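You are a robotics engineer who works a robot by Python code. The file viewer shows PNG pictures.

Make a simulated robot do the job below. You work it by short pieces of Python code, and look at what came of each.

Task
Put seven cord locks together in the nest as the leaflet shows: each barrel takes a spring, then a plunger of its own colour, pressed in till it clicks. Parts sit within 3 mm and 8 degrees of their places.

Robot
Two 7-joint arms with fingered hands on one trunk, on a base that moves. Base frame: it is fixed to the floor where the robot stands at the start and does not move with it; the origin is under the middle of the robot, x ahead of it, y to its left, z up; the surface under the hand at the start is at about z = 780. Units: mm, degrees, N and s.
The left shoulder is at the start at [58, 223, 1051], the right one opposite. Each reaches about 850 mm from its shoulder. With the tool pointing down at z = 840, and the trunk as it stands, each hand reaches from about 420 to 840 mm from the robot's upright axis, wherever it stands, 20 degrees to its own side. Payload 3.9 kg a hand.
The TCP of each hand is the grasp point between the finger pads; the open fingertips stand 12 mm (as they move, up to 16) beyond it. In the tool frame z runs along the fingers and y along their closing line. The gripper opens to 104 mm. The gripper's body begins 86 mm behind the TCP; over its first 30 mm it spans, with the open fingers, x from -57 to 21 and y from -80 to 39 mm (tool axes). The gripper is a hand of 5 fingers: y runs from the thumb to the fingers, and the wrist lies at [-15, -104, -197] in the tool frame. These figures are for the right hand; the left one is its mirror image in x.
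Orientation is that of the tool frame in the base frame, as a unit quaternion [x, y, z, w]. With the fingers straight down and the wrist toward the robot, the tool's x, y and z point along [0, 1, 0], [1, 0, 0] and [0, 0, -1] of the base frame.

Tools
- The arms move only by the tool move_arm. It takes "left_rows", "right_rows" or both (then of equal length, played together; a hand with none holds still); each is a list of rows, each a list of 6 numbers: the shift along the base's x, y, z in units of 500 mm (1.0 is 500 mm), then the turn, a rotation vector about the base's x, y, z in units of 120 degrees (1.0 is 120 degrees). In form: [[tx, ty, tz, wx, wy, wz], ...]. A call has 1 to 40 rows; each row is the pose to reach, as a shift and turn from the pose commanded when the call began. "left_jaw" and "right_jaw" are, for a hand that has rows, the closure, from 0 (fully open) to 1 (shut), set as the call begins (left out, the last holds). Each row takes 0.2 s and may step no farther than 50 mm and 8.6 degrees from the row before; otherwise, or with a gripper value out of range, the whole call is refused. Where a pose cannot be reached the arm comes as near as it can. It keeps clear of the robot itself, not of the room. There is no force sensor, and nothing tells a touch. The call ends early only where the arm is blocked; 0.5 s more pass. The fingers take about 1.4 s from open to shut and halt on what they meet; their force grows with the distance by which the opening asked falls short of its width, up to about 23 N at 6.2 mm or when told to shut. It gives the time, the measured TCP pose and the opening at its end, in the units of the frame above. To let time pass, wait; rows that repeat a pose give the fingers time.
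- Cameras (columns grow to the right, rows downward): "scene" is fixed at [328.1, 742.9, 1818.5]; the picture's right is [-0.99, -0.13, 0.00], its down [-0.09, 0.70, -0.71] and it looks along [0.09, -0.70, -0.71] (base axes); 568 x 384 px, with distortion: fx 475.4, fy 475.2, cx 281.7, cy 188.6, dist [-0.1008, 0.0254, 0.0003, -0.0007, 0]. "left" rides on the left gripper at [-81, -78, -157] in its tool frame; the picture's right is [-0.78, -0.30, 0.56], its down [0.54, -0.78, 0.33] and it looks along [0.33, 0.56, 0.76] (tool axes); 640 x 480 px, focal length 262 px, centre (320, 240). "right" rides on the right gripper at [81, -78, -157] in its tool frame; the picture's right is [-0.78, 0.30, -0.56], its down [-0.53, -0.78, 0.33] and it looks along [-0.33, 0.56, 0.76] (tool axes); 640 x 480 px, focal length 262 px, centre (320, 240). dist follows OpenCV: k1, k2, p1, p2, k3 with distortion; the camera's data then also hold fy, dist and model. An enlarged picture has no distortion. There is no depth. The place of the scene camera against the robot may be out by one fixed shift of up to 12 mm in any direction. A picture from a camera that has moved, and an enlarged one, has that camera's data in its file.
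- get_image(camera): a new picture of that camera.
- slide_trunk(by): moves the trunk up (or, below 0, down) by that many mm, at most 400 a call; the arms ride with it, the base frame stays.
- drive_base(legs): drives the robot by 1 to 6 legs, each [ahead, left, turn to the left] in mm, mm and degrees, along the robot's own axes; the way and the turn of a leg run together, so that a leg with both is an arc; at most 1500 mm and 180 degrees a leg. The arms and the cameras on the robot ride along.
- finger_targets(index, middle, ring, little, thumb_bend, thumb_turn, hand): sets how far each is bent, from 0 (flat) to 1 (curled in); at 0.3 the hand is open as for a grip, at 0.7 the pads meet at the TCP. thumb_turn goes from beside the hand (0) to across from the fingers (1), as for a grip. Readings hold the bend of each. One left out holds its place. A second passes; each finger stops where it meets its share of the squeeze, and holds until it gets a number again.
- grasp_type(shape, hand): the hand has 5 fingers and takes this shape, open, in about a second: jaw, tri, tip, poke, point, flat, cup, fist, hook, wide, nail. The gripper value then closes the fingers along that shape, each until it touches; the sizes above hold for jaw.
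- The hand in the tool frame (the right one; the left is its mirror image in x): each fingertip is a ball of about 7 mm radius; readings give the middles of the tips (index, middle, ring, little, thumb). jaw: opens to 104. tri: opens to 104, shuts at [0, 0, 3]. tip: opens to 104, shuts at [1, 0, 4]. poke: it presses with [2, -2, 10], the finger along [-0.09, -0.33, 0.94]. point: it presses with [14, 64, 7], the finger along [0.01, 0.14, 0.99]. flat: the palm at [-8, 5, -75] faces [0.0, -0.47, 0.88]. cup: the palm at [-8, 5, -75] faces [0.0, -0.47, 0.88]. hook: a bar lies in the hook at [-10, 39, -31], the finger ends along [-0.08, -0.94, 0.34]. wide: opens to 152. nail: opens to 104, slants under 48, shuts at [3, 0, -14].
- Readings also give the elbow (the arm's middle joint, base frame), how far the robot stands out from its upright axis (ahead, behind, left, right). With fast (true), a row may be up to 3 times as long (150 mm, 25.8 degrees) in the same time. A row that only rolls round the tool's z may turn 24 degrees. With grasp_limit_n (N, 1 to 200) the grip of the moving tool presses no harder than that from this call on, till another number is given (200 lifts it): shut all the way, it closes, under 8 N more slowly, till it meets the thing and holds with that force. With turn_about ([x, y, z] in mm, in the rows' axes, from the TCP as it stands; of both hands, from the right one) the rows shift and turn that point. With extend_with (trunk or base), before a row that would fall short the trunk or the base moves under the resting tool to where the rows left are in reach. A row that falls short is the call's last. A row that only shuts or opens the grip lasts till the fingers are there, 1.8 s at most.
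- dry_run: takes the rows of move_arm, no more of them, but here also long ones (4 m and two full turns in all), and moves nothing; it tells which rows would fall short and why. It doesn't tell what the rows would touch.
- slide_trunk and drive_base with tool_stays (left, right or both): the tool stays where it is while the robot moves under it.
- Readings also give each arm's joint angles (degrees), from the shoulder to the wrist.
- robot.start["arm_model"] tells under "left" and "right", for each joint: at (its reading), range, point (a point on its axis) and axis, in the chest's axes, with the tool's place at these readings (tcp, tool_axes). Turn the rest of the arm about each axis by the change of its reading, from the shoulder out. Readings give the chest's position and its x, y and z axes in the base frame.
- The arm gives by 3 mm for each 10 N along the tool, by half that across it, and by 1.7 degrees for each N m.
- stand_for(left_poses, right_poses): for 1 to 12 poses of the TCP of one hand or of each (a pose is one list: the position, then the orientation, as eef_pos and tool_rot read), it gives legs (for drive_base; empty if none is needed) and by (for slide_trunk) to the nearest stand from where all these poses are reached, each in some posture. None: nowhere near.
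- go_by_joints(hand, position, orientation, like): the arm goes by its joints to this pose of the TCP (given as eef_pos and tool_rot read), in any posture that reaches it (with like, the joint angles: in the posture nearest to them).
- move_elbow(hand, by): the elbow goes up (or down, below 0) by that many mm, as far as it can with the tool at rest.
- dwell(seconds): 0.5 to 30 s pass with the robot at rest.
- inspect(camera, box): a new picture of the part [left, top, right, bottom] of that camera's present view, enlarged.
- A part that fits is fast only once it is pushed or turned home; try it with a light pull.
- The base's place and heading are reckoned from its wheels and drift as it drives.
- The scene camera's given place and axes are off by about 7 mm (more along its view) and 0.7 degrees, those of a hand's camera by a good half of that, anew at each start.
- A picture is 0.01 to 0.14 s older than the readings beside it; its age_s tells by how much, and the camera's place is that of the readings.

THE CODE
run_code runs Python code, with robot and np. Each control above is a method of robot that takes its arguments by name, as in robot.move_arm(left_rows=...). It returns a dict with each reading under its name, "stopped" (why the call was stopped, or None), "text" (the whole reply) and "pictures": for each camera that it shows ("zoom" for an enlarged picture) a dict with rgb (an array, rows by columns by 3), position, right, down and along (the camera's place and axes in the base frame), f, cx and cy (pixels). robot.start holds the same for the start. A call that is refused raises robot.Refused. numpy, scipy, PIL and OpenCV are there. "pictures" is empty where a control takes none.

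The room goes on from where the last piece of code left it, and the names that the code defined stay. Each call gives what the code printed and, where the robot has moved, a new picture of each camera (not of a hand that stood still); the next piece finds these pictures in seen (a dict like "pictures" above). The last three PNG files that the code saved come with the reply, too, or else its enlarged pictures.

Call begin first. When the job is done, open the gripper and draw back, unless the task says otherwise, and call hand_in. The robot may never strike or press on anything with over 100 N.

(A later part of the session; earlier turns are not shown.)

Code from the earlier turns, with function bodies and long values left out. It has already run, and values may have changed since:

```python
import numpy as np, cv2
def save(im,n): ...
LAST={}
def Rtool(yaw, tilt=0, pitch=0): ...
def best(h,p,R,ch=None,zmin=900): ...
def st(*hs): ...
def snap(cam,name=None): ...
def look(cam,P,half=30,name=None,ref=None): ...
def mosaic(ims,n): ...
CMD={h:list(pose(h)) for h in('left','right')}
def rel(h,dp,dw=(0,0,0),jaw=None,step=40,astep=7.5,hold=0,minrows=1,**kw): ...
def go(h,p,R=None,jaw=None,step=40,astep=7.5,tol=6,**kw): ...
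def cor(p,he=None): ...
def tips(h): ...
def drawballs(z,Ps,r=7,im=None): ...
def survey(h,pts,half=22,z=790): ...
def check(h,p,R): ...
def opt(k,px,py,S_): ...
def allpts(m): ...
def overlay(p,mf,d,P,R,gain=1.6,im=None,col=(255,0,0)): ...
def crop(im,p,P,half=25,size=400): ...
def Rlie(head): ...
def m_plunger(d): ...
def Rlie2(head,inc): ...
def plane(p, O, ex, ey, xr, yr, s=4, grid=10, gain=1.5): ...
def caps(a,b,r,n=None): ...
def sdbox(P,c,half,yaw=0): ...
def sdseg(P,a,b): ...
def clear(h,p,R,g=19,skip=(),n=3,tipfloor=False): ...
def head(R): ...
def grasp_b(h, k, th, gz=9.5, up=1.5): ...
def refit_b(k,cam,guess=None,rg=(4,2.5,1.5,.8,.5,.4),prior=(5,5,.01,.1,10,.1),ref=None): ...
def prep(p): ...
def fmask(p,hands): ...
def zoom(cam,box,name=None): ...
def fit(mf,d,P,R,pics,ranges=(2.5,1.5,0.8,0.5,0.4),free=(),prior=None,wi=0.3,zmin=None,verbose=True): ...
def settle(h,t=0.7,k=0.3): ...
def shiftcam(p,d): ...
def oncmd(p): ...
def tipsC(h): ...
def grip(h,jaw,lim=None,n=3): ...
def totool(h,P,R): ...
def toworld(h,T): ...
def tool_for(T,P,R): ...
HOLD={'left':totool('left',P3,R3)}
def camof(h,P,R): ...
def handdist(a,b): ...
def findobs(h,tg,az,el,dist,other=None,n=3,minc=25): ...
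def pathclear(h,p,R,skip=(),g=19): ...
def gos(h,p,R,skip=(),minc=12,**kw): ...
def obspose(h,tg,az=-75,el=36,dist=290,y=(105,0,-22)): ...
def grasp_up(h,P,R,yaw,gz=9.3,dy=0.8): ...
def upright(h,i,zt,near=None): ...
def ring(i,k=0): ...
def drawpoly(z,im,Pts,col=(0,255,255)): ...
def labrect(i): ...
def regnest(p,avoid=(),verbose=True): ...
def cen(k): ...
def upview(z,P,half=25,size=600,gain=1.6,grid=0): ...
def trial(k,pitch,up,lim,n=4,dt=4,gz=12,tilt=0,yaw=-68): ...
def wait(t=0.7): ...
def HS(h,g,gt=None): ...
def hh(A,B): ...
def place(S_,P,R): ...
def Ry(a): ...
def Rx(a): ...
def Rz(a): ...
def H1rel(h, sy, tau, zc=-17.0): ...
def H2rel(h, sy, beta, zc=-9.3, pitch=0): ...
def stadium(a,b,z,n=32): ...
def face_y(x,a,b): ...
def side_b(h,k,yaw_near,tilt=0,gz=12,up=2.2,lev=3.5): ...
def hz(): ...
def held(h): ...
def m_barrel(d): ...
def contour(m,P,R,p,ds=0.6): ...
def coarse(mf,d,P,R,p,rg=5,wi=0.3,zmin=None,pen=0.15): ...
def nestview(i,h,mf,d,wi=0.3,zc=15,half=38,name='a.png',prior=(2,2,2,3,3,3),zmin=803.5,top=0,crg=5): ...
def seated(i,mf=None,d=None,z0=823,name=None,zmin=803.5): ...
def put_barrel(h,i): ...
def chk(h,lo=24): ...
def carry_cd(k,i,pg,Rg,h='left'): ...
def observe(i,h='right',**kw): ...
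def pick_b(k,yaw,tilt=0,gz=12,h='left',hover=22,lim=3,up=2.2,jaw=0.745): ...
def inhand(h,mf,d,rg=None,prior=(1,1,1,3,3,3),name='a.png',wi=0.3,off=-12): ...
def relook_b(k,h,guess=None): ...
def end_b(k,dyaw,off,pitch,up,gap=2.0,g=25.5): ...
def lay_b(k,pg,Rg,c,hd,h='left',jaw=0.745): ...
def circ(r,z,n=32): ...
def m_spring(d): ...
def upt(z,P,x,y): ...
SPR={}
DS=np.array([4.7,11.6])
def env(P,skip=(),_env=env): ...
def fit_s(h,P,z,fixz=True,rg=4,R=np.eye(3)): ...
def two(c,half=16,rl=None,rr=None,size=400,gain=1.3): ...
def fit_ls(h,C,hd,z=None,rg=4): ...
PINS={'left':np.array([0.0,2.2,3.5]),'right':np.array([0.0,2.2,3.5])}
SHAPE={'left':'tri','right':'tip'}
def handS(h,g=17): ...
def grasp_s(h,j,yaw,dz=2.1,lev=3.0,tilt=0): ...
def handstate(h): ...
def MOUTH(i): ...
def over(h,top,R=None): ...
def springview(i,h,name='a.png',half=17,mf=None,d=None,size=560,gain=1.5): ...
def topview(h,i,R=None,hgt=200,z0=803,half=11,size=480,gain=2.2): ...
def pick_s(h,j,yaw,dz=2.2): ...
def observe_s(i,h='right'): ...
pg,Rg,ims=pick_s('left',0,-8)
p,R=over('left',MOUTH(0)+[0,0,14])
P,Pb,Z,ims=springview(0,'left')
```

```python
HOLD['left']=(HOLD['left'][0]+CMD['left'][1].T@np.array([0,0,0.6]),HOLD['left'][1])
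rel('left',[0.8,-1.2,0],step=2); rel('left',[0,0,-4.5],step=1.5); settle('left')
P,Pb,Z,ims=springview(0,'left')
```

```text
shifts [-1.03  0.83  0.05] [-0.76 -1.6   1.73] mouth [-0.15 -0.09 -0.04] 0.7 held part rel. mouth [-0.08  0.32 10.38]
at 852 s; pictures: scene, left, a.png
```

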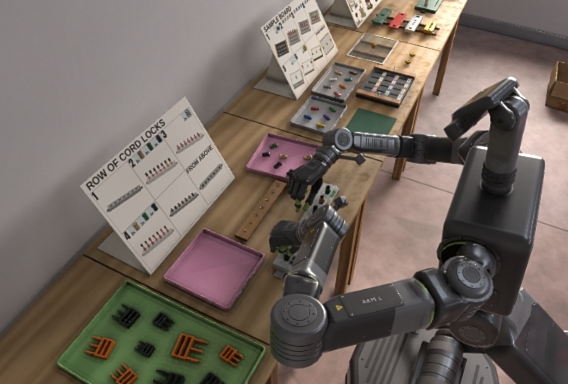

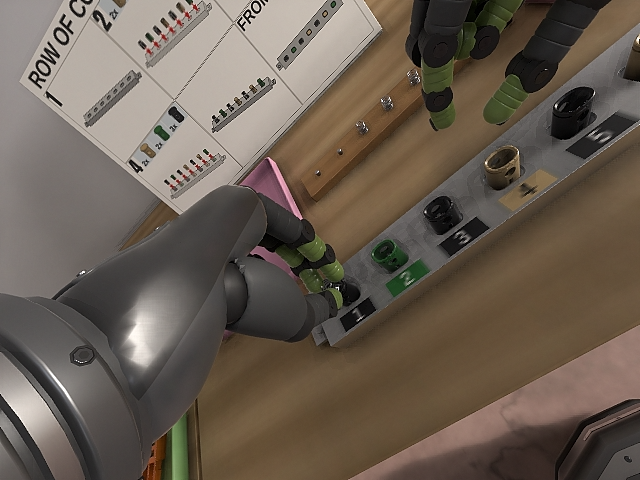

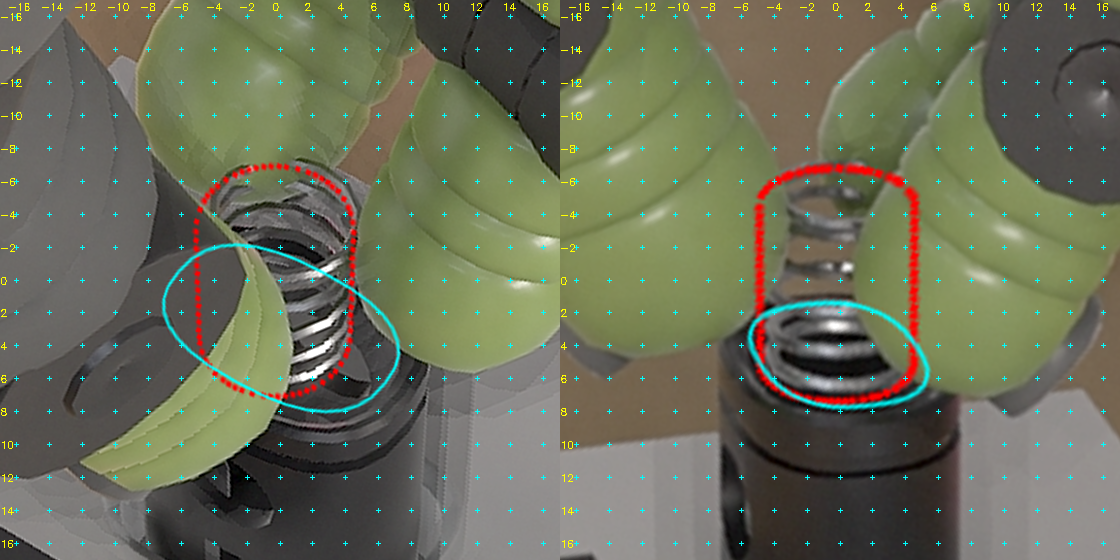

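```python
rel('left',[0,-0.2,-2.6],step=1.3); wait(0.5)
P,Pb,Z,ims=springview(0,'left',name=None,size=400)
grip('left',1-12/104); rel('left',[0,0,35],step=8)
im,z=topview('left',0,size=400)
save(mosaic(ims+[im],3),'a.png')
```

```text
shifts [-0.75  0.37  0.69] [-0.79 -1.54  1.6 ] mouth [-0.35 -0.29 -0.13] 0.71 held part rel. mouth [ 0.4  -0.14  8.52]
width 11.3 [ -8.9  11.9   4.    0.1 -13.5   3.3] [-0.22 -0.02  0.02] [0.06 0.04 0.07]
at 859 s; pictures: scene, left, a.png
```

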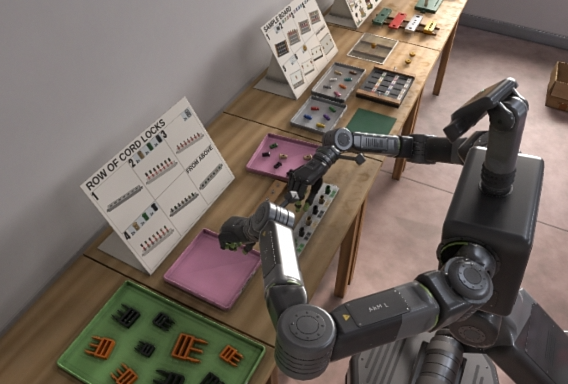

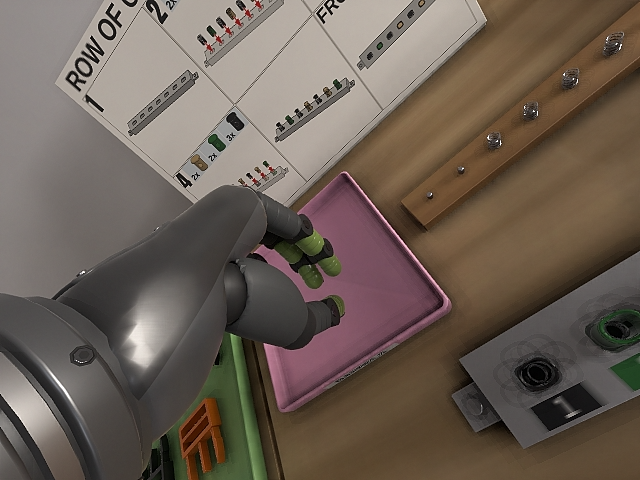

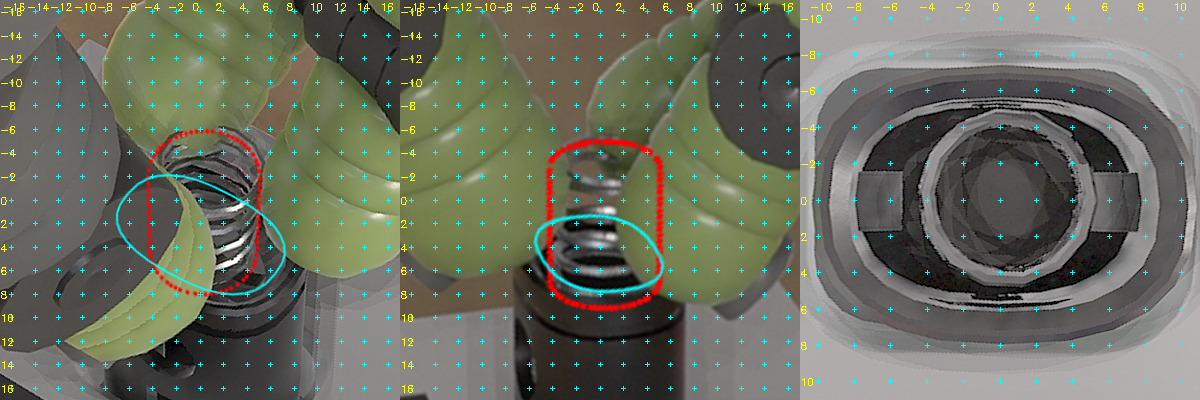

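```python
SPRIN={0,1}
def carry_s(i,h,pg,Rg,R=None):
    go(h,pg+[0,0,45],Rg,step=15)
    p,R=over(h,MOUTH(i)+[0,0,22],R); gos(h,p,R,step=30,minc=5)
    p,R=over(h,MOUTH(i)+[0,0,14]); go(h,p,R,step=4); settle(h)
    return springview(i,h,name=None)
for yaw in (-8,-15,-22):
    Rg_=Rtool(yaw,0)@Rx(-3)
    print(yaw,best('left',MOUTH(2)+[0,0,14]-Rg_@np.array([0,2.26,2.3]),Rg_), best('left',*grasp_s('left',2,yaw)))
observe_s(2)
pg,Rg,ims=pick_s('left',2,-12)
save(mosaic(ims,4),'a.png')
```

```text
-8 (np.float64(20.841053066604104), array([ 87.16,  30.85, -82.33, 123.16,  42.41, -91.27,  80.82])) (np.float64(45.24265756042686), array([ 92.93,  22.24, -91.51,  87.97,  47.8 , -67.21,  67.49]))
-15 (np.float64(20.45333819589706), array([ 76.4 ,  31.23, -70.47, 123.55,  39.46, -91.97,  66.43])) (np.float64(46.98842892473522), array([ 92.64,  23.99, -91.01,  88.02,  50.42, -62.36,  59.49]))
-22 (np.float64(20.5742292852359), array([ 66.22,  29.45, -58.59, 123.43,  37.83, -92.81,  51.59])) (np.float64(48.42662746309867), array([ 92.31,  25.43, -90.41,  87.47,  54.13, -57.81,  50.51]))
Traceback (most recent call last):
  File "code107", line 10, in <module>
    observe_s(2)
    ~~~~~~~~~^^^
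  File "code102", line 17, in observe_s
    Po,Ro=obspose(h,MOUTH(i),az=-106,el=24,dist=310,y=(75,-10,-33)); gos(h,Po,Ro,minc=8); settle(h,0.5)
                                                                     ~~~^^^^^^^^^^^^^^^^
  File "code43", line 10, in gos
    if w[0]<minc or hd<20: raise RuntimeError('path too near: %s hands %s'%(w,hd))
                           ^^^^^^^^^^^^^^^^^^^^^^^^^^^^^^^^^^^^^^^^^^^^^^^^^^^^^^^
RuntimeError: path too near: (7.9, 'tips', 'n4') hands 165
at 859 s; pictures: none, as the robot has not moved
```

```python
def observe_s(i,h='right',el=27,dist=310):
    Po,Ro=obspose(h,MOUTH(i),az=-106,el=el,dist=dist,y=(75,-10,-33))
    gos(h,Po,Ro,minc=8); settle(h,0.5)
observe_s(2)
pg,Rg,ims=pick_s('left',2,-12)
save(mosaic(ims,4),'a.png'); st()
```

```text
spring [-0.07  0.97  0.  ] 0.88
width 1.1 [-8.6  7.2  5.  -0.1 -9.6  3.3] [ 0.01 -0.77  0.22] [-0.15 -0.2   0.22]
held 17.7
left [535.95  25.15 823.9 ] ypr [-11.78   0.11  -3.23] w 0.0 q [105.5, 22.9, -105.0, 90.4, 57.0, -57.8, 70.3] stop None
right [413.43 -98.02 863.  ] ypr [ 74.93 -10.3  -33.05] w 16.4 q [50.2, 43.2, -34.7, 100.6, 108.7, -58.8, -39.9] stop None
at 871 s; pictures: scene, right, left, a.png
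```

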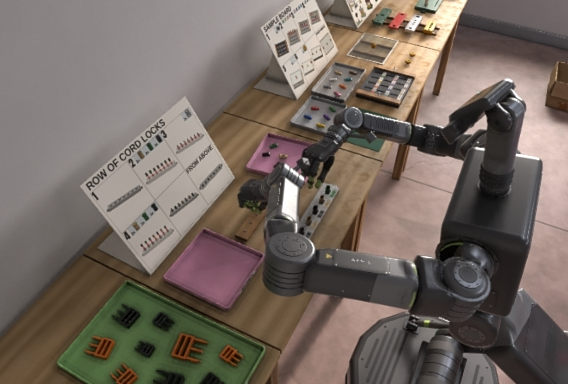

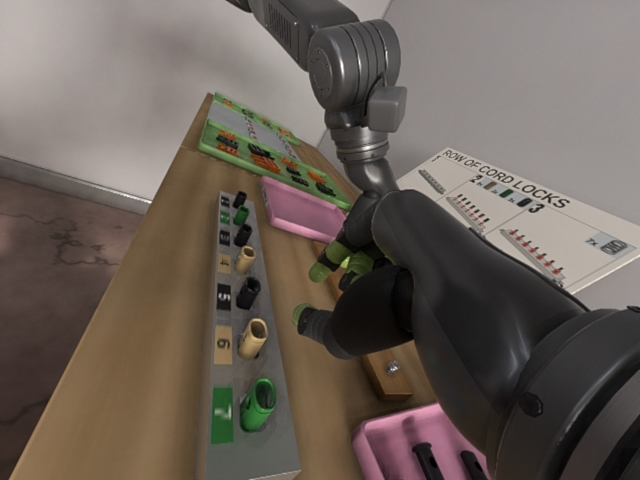

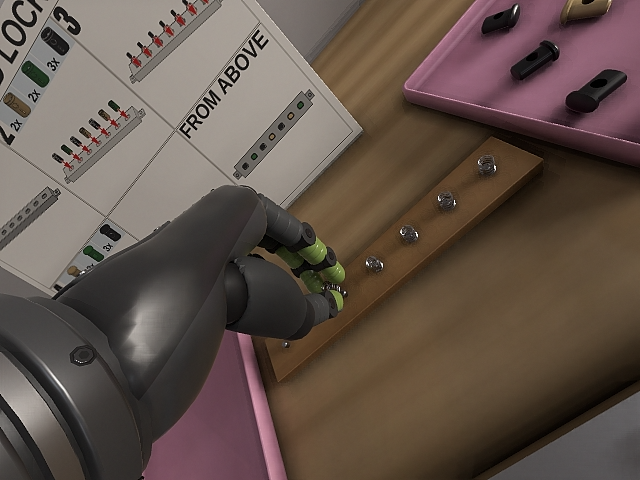

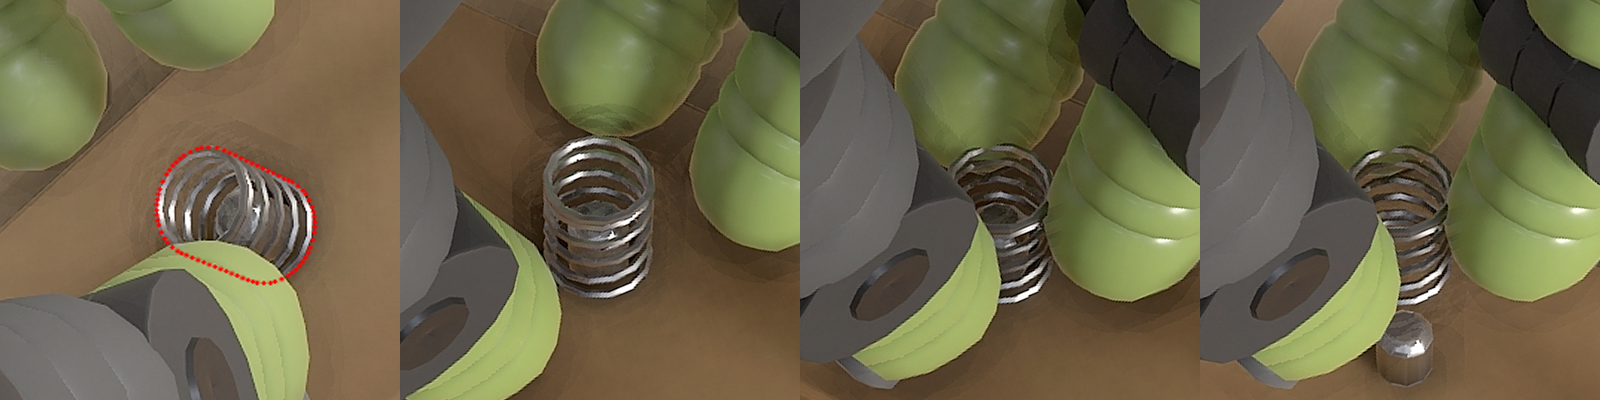

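```python
HOLD['left']=(HOLD['left'][0]+CMD['left'][1].T@np.array([0,0,0.7]),HOLD['left'][1])
P,Pb,Z,ims=carry_s(2,'left',pg,Rg); save(mosaic(ims,2),'a.png'); st()
```

```text
shifts [-1.79 -0.15 -0.38] [-1.39 -2.16  2.12] mouth [-0.17  0.01  0.03] 0.6 held part rel. mouth [-1.78 -0.12 13.36]
left [385.97  38.55 837.6 ] ypr [-11.84   0.15  -3.07] w 0.0 q [109.1, 31.2, -105.4, 124.5, 49.6, -73.8, 91.7] stop None
right [413.4  -97.92 863.  ] ypr [ 74.93 -10.3  -33.05] w 16.4 q [49.9, 43.1, -34.8, 100.1, 108.7, -58.8, -40.4] stop None
at 875 s; pictures: scene, left, a.png
```

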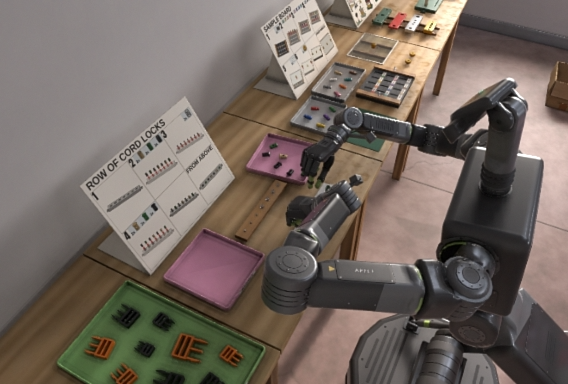

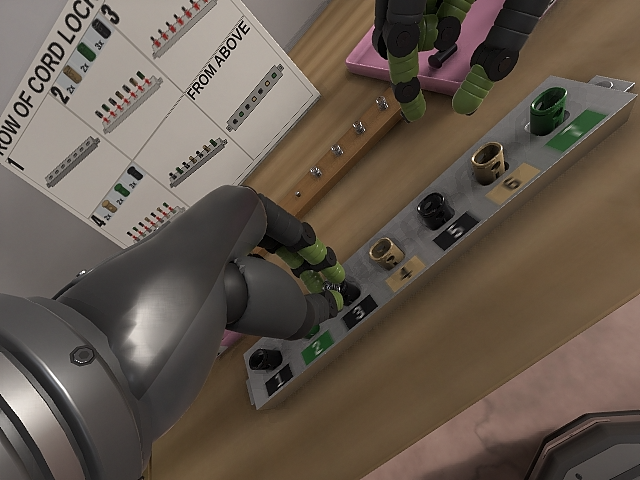

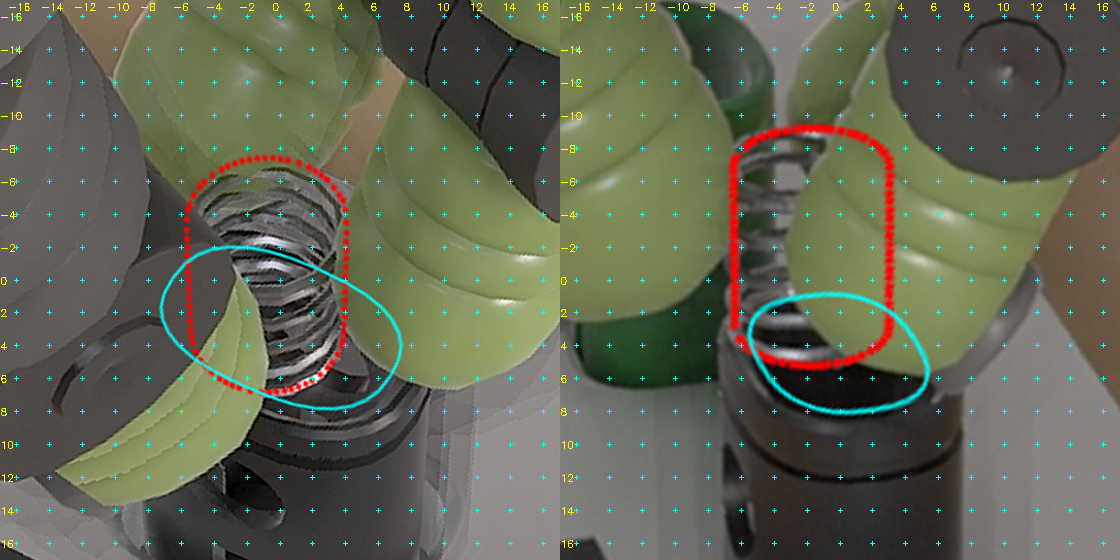

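```python
rel('left',[2.1,0.0,0],step=2); wait(0.5); rel('left',[0,0,-3],step=1.5); settle('left')
P,Pb,Z,ims=springview(2,'left')
```

```text
shifts [-1.3  -0.02 -0.12] [-1.32 -1.58  1.82] mouth [-0.13 -0.17 -0.09] 0.71 held part rel. mouth [ 0.62  0.27 10.97]
at 877 s; pictures: scene, a.png
```

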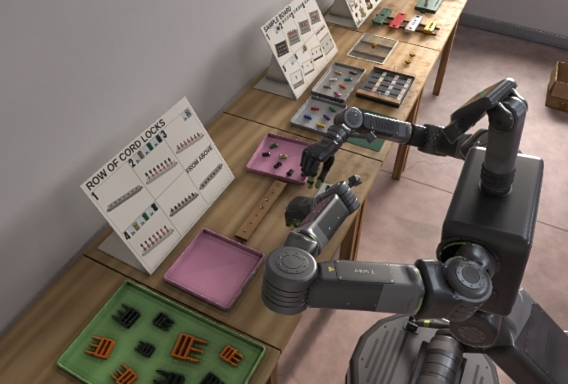

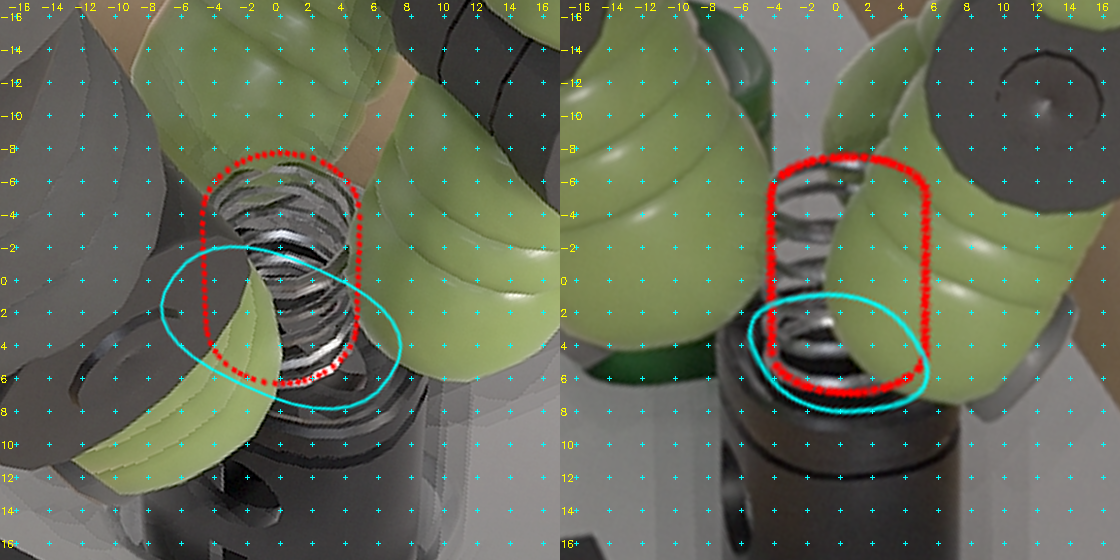

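```python
def drop_s(i,h,d):
    rel(h,d,step=1.3); wait(0.5)
    P,Pb,Z,ims=springview(i,h,name=None,size=400)
    grip(h,1-12/104); rel(h,[0,0,35],step=8)
    im,z=topview(h,i,size=400)
    save(mosaic(ims+[im],3),'a.png')
drop_s(2,'left',[-0.25,-0.2,-2.8]); st()
```

```text
shifts [-0.6  -0.12  0.07] [-1.44 -2.15  2.03] mouth [-0.21 -0.1  -0.14] 0.67 held part rel. mouth [ 1.15 -0.11  8.41]
width 10.4 [ -9.3  12.9   3.5   1.5 -15.    3.5] [ 0.47 -0.05 -0.47] [ 0.08 -0.01  0.01]
left [489.59  99.43 868.9 ] ypr [-12.04   0.1   -3.23] w 10.1 q [112.4, 38.4, -104.4, 107.2, 60.5, -61.3, 68.3] stop None
right [413.46 -97.79 863.  ] ypr [ 74.93 -10.3  -33.05] w 16.4 q [50.3, 43.3, -34.7, 100.7, 108.7, -58.8, -39.7] stop None
at 884 s; pictures: scene, left, a.png
```

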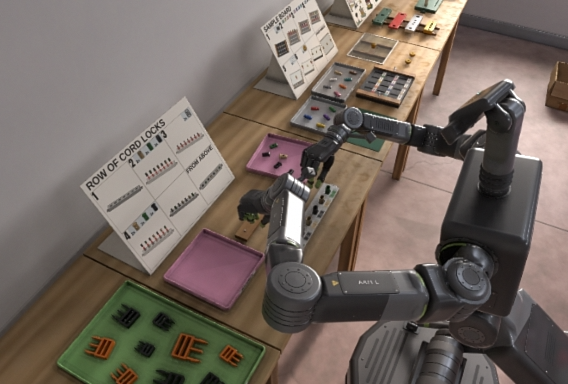

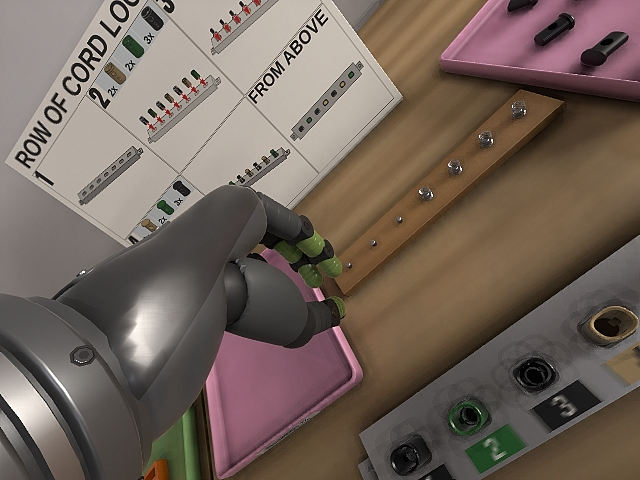

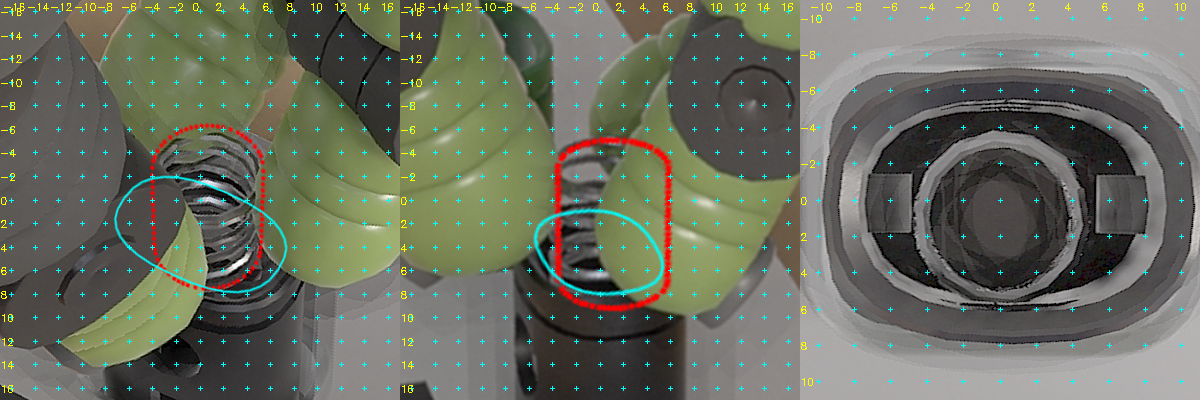

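```python
SPRIN.add(2)
for i in (3,4,5,6):
  for yaw in (-12,-20,-30,-40):
    Rg_=Rtool(yaw,0)@Rx(-3)
    a=best('left',MOUTH(i)+[0,0,10]-Rg_@np.array([0,2.26,2.3]),Rg_); b=best('left',*grasp_s('left',i,yaw))
    print(i,yaw,round(a[0],1),a[1].round(0),round(b[0],1), clear('left',MOUTH(i)+[0,0,7.5]-Rg_@np.array([0,2.26,2.3]),Rg_))
```

```text
3 -12 24.7 [ 89.  24. -84. 119.  43. -90.  81.] 41.3 [(5.0, 'tips', 'n3'), (9.9, 'idx', 'n3'), (10.9, 'thumb', 'n3')]
3 -20 24.2 [ 79.  25. -74. 120.  40. -90.  66.] 43.2 [(4.7, 'tips', 'n3'), (9.7, 'idx', 'n3'), (10.6, 'thumb', 'n3')]
3 -30 24.5 [ 70.  24. -62. 119.  40. -89.  48.] 44.9 [(4.5, 'tips', 'n3'), (9.4, 'idx', 'n3'), (10.2, 'thumb', 'n3')]
3 -40 25.8 [ 68.  26. -60. 118.  46. -84.  36.] 45.9 [(4.3, 'tips', 'n3'), (9.2, 'idx', 'n3'), (9.9, 'thumb', 'n3')]
4 -12 30.7 [103.  15. -98. 113.  50. -82.  93.] 35.7 [(5.0, 'tips', 'n4'), (10.0, 'idx', 'n4'), (10.9, 'thumb', 'n4')]
4 -20 29.8 [ 94.  18. -89. 114.  46. -82.  79.] 37.7 [(4.8, 'tips', 'n4'), (9.7, 'idx', 'n4'), (10.6, 'thumb', 'n4')]
4 -30 29.6 [ 81.  20. -75. 114.  42. -84.  59.] 39.6 [(4.5, 'tips', 'n4'), (9.4, 'idx', 'n4'), (10.3, 'thumb', 'n4')]
4 -40 30.5 [ 72.  19. -64. 114.  43. -84.  41.] 40.7 [(4.3, 'tips', 'n4'), (9.2, 'idx', 'n4'), (9.9, 'thumb', 'n4')]
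5 -12 29.7 [103.   7. -98. 106.  51. -82.  93.] 30.0 [(5.0, 'tips', 'n5'), (10.0, 'idx', 'n5'), (10.9, 'thumb', 'n5')]
5 -20 32.9 [ 99.  10. -94. 107.  49. -80.  83.] 32.1 [(4.8, 'tips', 'n5'), (9.7, 'idx', 'n5'), (10.6, 'thumb', 'n5')]
5 -30 35.8 [ 90.  13. -85. 108.  46. -79.  67.] 34.1 [(4.5, 'tips', 'n5'), (9.4, 'idx', 'n5'), (10.3, 'thumb', 'n5')]
5 -40 36.3 [ 82.  14. -76. 108.  46. -78.  50.] 35.4 [(4.3, 'tips', 'n5'), (9.2, 'idx', 'n5'), (9.9, 'thumb', 'n5')]
6 -12 22.2 [ 95.  -1. -90.  98.  46. -89.  88.] 24.1 [(5.0, 'tips', 'n6'), (10.0, 'idx', 'n6'), (10.9, 'thumb', 'n6')]
6 -20 24.9 [ 95.   2. -90. 100.  46. -83.  81.] 26.3 [(4.8, 'tips', 'n6'), (9.7, 'idx', 'n6'), (10.6, 'thumb', 'n6')]
6 -30 28.0 [ 95.   5. -90. 101.  48. -76.  71.] 28.4 [(4.5, 'tips', 'n6'), (9.4, 'idx', 'n6'), (10.3, 'thumb', 'n6')]
6 -40 30.7 [ 94.   8. -89. 101.  51. -69.  60.] 29.7 [(4.3, 'tips', 'n6'), (9.2, 'idx', 'n6'), (9.9, 'thumb', 'n6')]
at 884 s; pictures: none, as the robot has not moved
```

```python
def observe_s(i,h='right',el=27,dist=310,az=-106):
    Po,Ro=obspose(h,MOUTH(i),az=az,el=el,dist=dist,y=(75+(az+106),-10,-33))
    print('obs',Po.round(),round(best(h,Po,Ro)[0],1))
    gos(h,Po,Ro,minc=8); settle(h,0.5)
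observe_s(3,az=-114,el=28)
pg,Rg,ims=pick_s('left',3,-17)
save(mosaic(ims,4),'a.png'); st()
```

```text
obs [ 396. -144.  867.] 35.2
spring [-1.16  0.5  -0.  ] 0.85
width 3.2 [-9.2  9.   4.7  0.4 -9.4  2. ] [ 0.17 -0.32  0.12] [ 0.13 -0.07  0.04]
held 18.4
left [536.59  -7.51 823.9 ] ypr [-16.96  -0.14  -3.03] w 1.9 q [104.4, 18.8, -103.8, 86.5, 58.9, -55.9, 65.2] stop None
right [ 394.72 -144.64  867.8 ] ypr [ 67.23  -9.79 -33.08] w 16.4 q [41.5, 53.0, -28.6, 108.9, 109.3, -52.4, -37.0] stop None
at 896 s; pictures: scene, right, left, a.png
```

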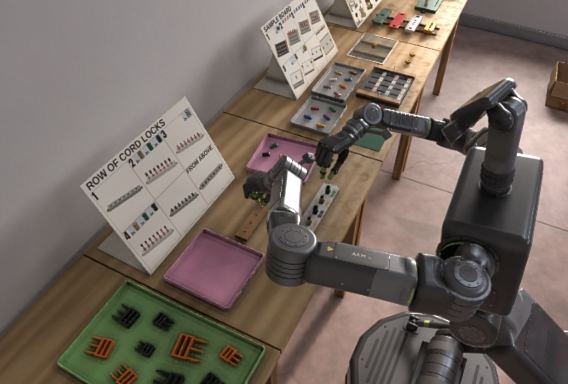

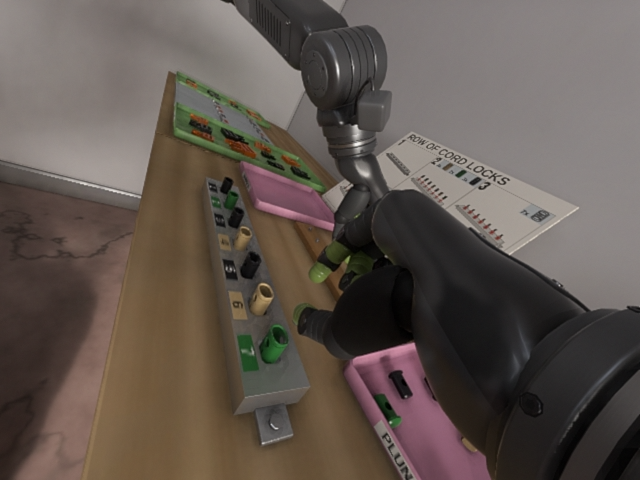

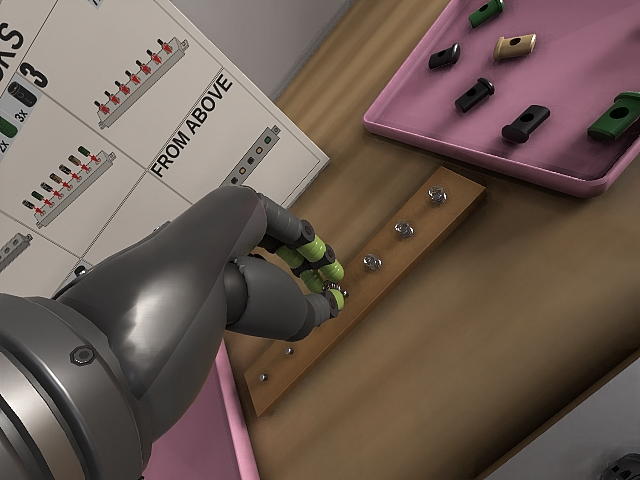

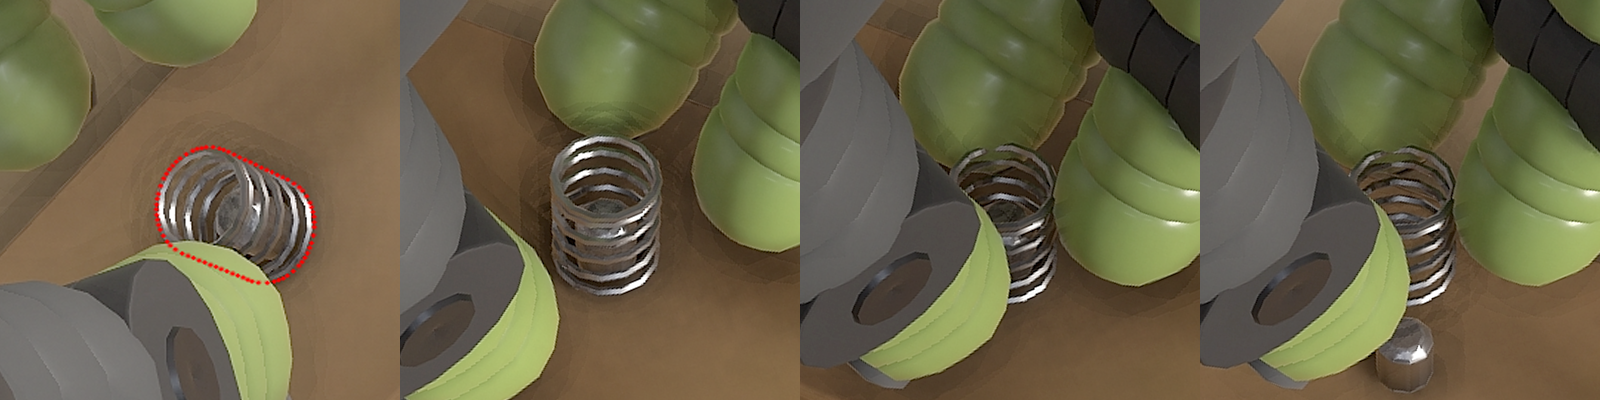

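```python
HOLD['left']=(HOLD['left'][0]+CMD['left'][1].T@np.array([0,0,0.5]),HOLD['left'][1])
def carry_s(i,h,pg,Rg,R=None,off=(1.2,0,0)):
    go(h,pg+[0,0,45],Rg,step=15)
    p,R=over(h,MOUTH(i)+[0,0,22]+off,R); gos(h,p,R,step=30,minc=5)
    p,R=over(h,MOUTH(i)+[0,0,14]+off); go(h,p,R,step=4); settle(h)
    return springview(i,h,name=None)
P,Pb,Z,ims=carry_s(3,'left',pg,Rg); save(mosaic(ims,2),'a.png'); st()
```

```text
shifts [-0.24  0.28 -0.78] [-1.33  0.72 -1.21] mouth [-0.49  0.04 -0.39] 0.75 held part rel. mouth [ 1.85  0.35 14.19]
left [388.91  -7.19 840.5 ] ypr [-17.01  -0.14  -3.02] w 1.9 q [109.1, 24.3, -104.7, 119.4, 51.2, -71.5, 89.2] stop None
right [ 394.75 -144.73  867.8 ] ypr [ 67.33  -9.76 -33.1 ] w 16.4 q [41.4, 52.9, -28.6, 108.7, 109.3, -52.4, -37.1] stop None
at 900 s; pictures: scene, left, a.png
```

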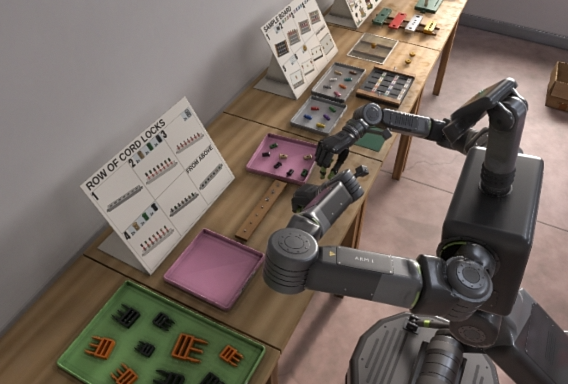

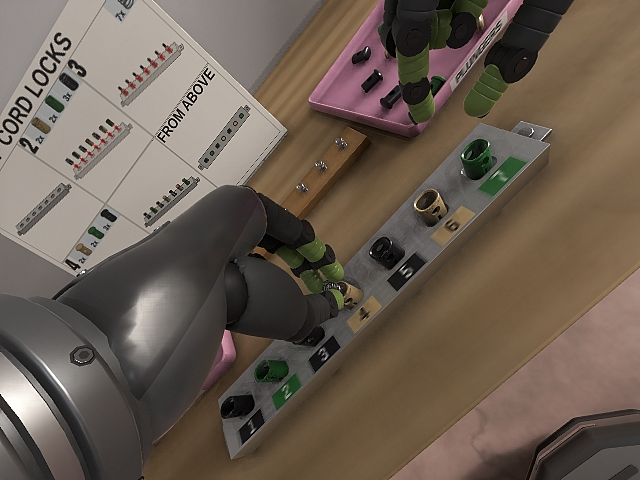

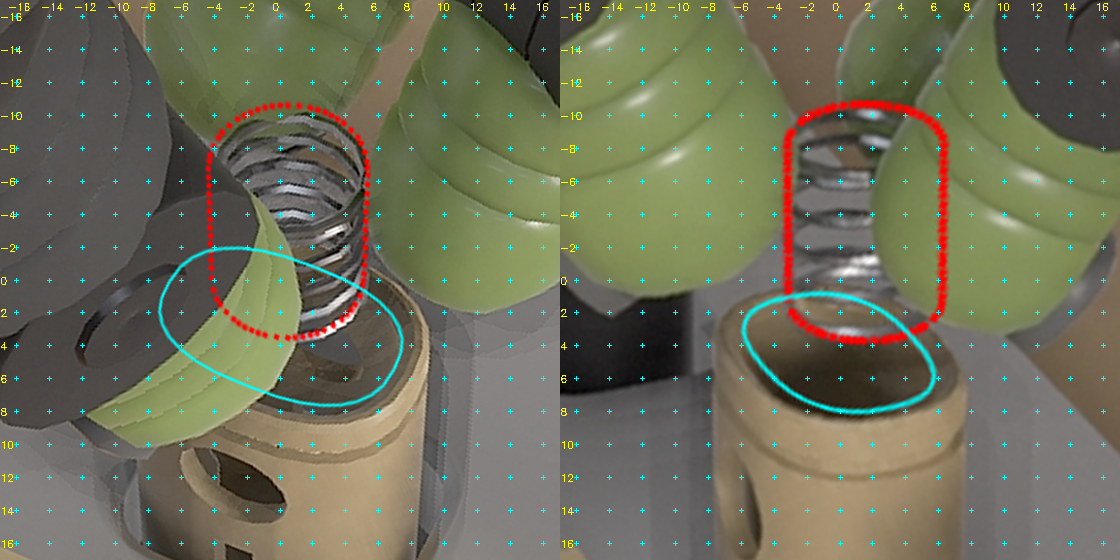

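```python
rel('left',[-1.9,-0.3,0],step=2); wait(0.5); rel('left',[0,0,-3.3],step=1.5); settle('left')
P,Pb,Z,ims=springview(3,'left')
```

```text
shifts [-0.46  0.08 -0.82] [-1.33  0.75 -1.18] mouth [-0.46  0.03 -0.47] 0.78 held part rel. mouth [-0.21 -0.15 10.99]
at 902 s; pictures: scene, left, a.png
```

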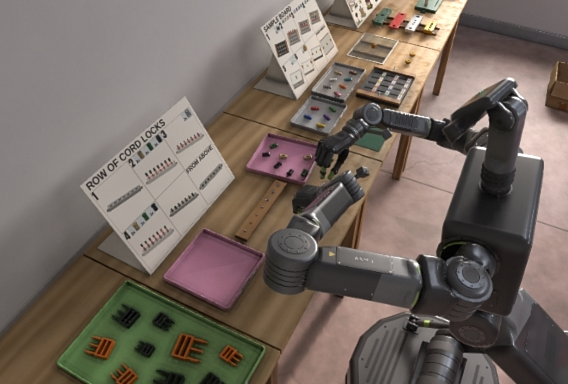

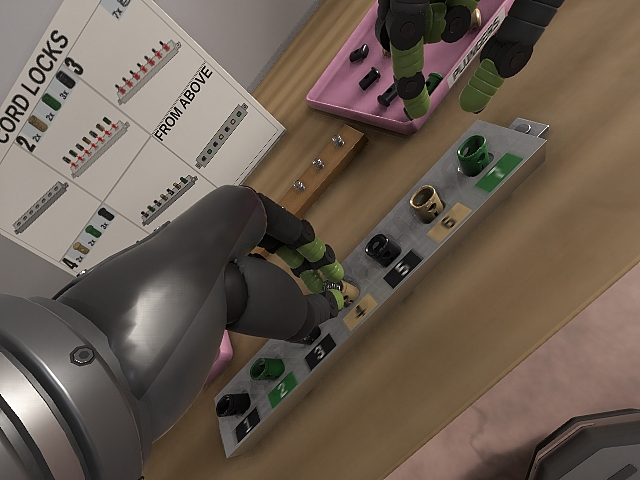

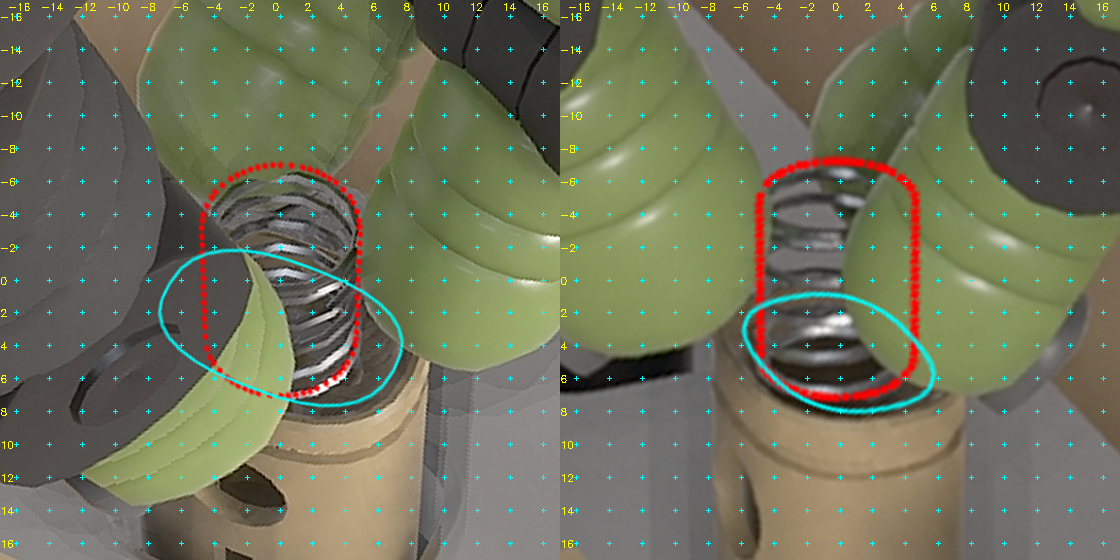

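```python
drop_s(3,'left',[0.1,0.15,-2.7]); st()
```

```text
shifts [-0.76  0.31 -0.29] [-1.41  0.63 -1.09] mouth [-0.61  0.17 -0.33] 0.86 held part rel. mouth [-0.26  0.1   8.69]
width 10.5 [ -8.4  13.    4.7   0.1 -14.2   3.2] [-1.41 -0.71 -0.13] [ 0.06 -0.03 -0.  ]
left [494.4  44.8 869. ] ypr [-17.01  -0.14  -3.02] w 10.5 q [110.5, 30.6, -102.9, 102.0, 61.4, -60.1, 66.0] stop None
right [ 394.78 -144.51  867.9 ] ypr [ 67.33  -9.76 -33.1 ] w 16.4 q [41.5, 53.0, -28.6, 108.8, 109.3, -52.4, -37.0] stop None
at 909 s; pictures: scene, left, a.png
```

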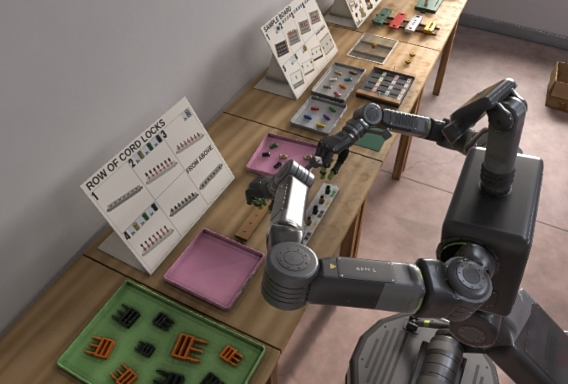

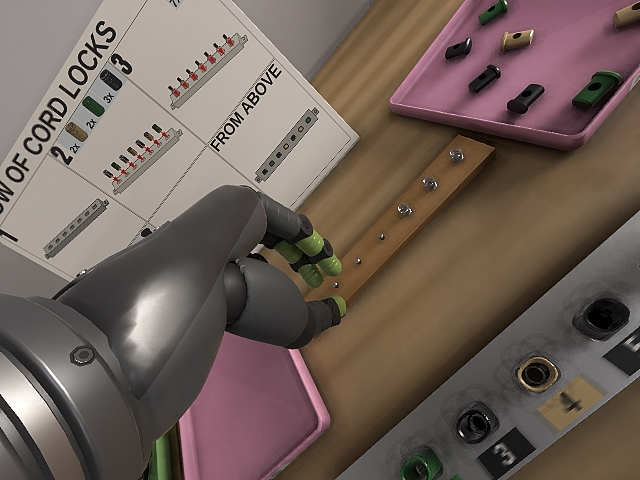

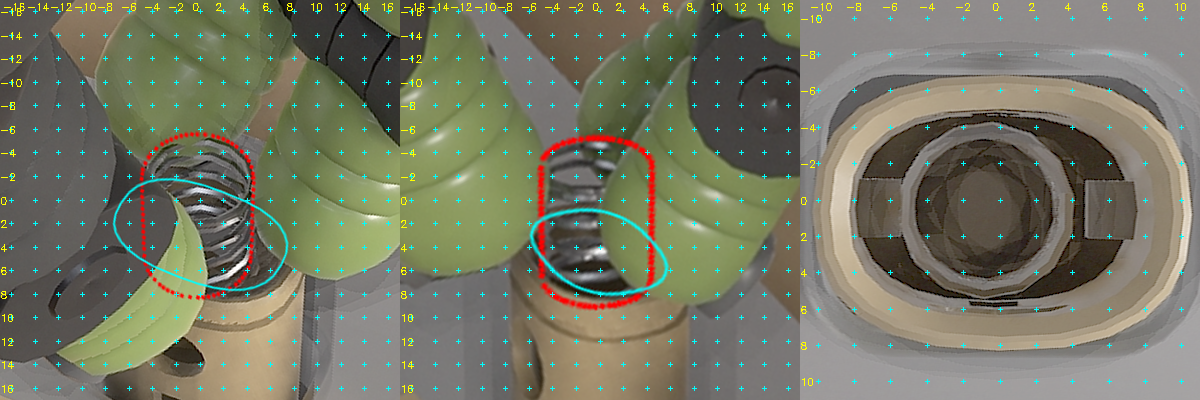

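```python
SPRIN.add(3)
observe_s(4,az=-114,el=26)
pg,Rg,ims0=pick_s('left',4,-17)
save(mosaic(ims0,4),'b.png'); st()
```

```text
obs [ 394. -195.  857.] 39.8
spring [ 0.19  0.08 -0.  ] 0.96
width 8.6 [-9.2 10.2  3.2  0.1 -9.7  3.5] [-0.64 -1.04 -0.18] [-0.12  0.01  0.04]
held 19.9
left [537.08 -42.45 823.5 ] ypr [-16.96   0.11  -3.03] w 8.6 q [104.2, 13.2, -104.0, 82.2, 59.6, -56.2, 66.5] stop None
right [ 394.4  -195.25  855.7 ] ypr [ 66.87  -9.82 -33.19] w 16.4 q [35.8, 56.7, -22.4, 104.9, 116.7, -56.2, -45.8] stop None
at 925 s; pictures: scene, right, left, b.png
```

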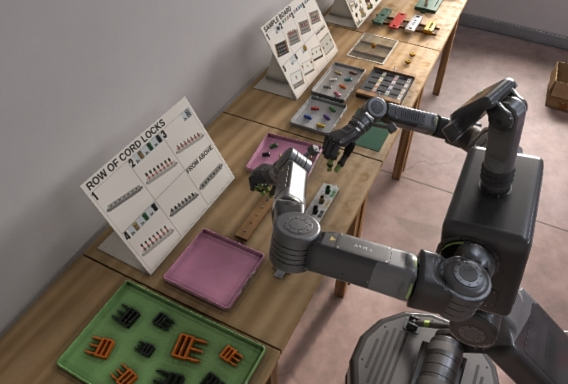

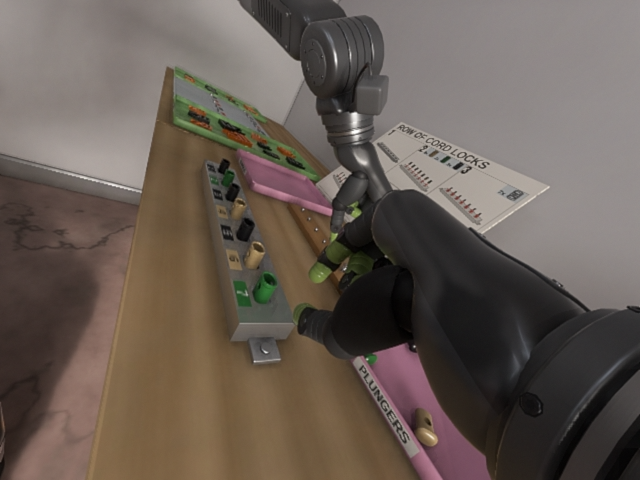

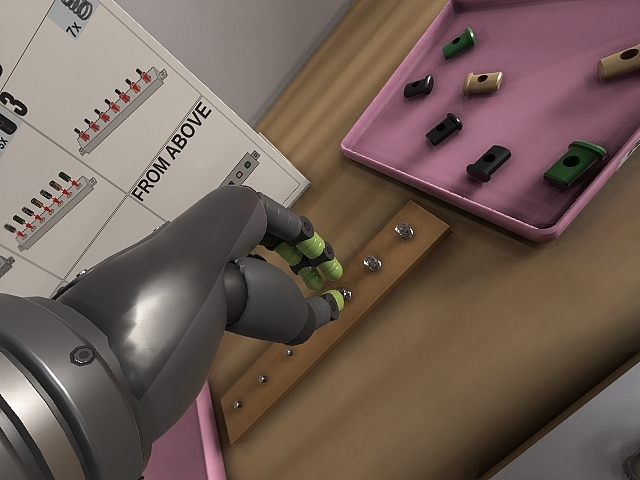

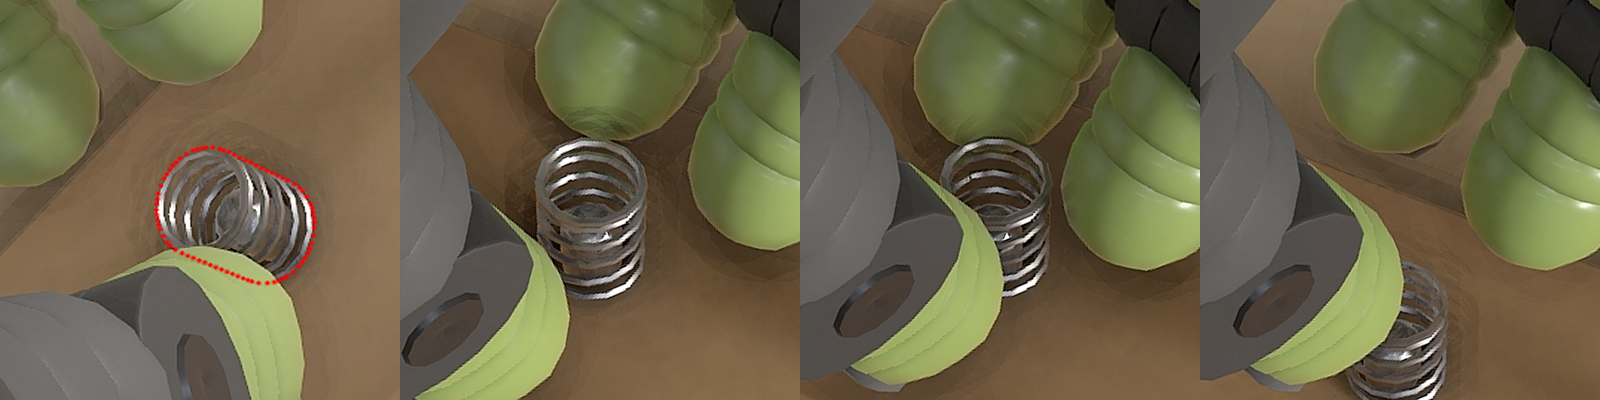

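```python
SPR[4]=pg+Rg@PINS['left']+[0,0,2.2]; print(SPR[4])
def pick_s(h,j,yaw,dz=2.2,off=0):
    pg,Rg=grasp_s(h,j,yaw,dz)
    gos(h,pg+[0,0,35],Rg,jaw=1-13/104,minc=3); go(h,pg+[0,0,12],Rg,step=12); settle(h)
    zl=oncmd(look(h,SPR[j],18,ref=cor(snap(h)))); P1,q=fit_s(h,SPR[j],zl); print('spring',P1-SPR[j],round(q,2))
    im0=crop(overlay(zl,m_spring,DS,P1,np.eye(3)),zl,P1,17,400)
    if q<0.7 or np.linalg.norm(P1-SPR[j])>3: save(im0,'a.png'); raise RuntimeError('doubtful')
    SPR[j]=P1; pg,Rg=grasp_s(h,j,yaw,dz); pg=pg+Rg[:,1]*off; go(h,pg,Rg,step=3); wait(0.5)
    ref=cor(snap(h)); v=lambda c: upview(oncmd(look(h,c,17,ref=ref)),c,17,400,gain=1.3)
    c=P1-[0,0,3]; im1=v(c)
    r=grip(h,1-2.5/104,1); wait(0.5); im2=v(c)
    if LAST[h+'_width']>5.5: save(mosaic([im0,im1,im2],3),'a.png'); raise RuntimeError('not closed %s'%LAST[h+'_width'])
    go(h,pg+[0,0,8],Rg,step=1.5); go(h,pg+[0,0,18],Rg,step=4); wait(0.5); ref=cor(snap(h)); im3=v(c+[0,0,18]); print('held',held(h))
    HOLD[h]=totool(h,P1+[0,0,17.5],np.eye(3)); del SPR[j]
    return pg,Rg,[im0,im1,im2,im3]
pg,Rg,ims0=pick_s('left',4,-17,off=-0.3)
save(mosaic(ims0,4),'b.png'); st()
```

```text
[538.79 -43.5  805.  ]
spring [ 0.04 -0.33 -0.  ] 0.96
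width 7.0 [ -8.   10.1   4.4  -0.3 -11.1   2.6] [-0.1   0.15 -0.06] [-0.12  0.01  0.04]
Traceback (most recent call last):
  File "code118", line 16, in <module>
    pg,Rg,ims0=pick_s('left',4,-17,off=-0.3)
               ~~~~~~^^^^^^^^^^^^^^^^^^^^^^^
  File "code118", line 12, in pick_s
    if LAST[h+'_width']>5.5: save(mosaic([im0,im1,im2],3),'a.png'); raise RuntimeError('not closed %s'%LAST[h+'_width'])
                                                                    ^^^^^^^^^^^^^^^^^^^^^^^^^^^^^^^^^^^^^^^^^^^^^^^^^^^^
RuntimeError: not closed 5.9
at 932 s; pictures: scene, left, a.png
```

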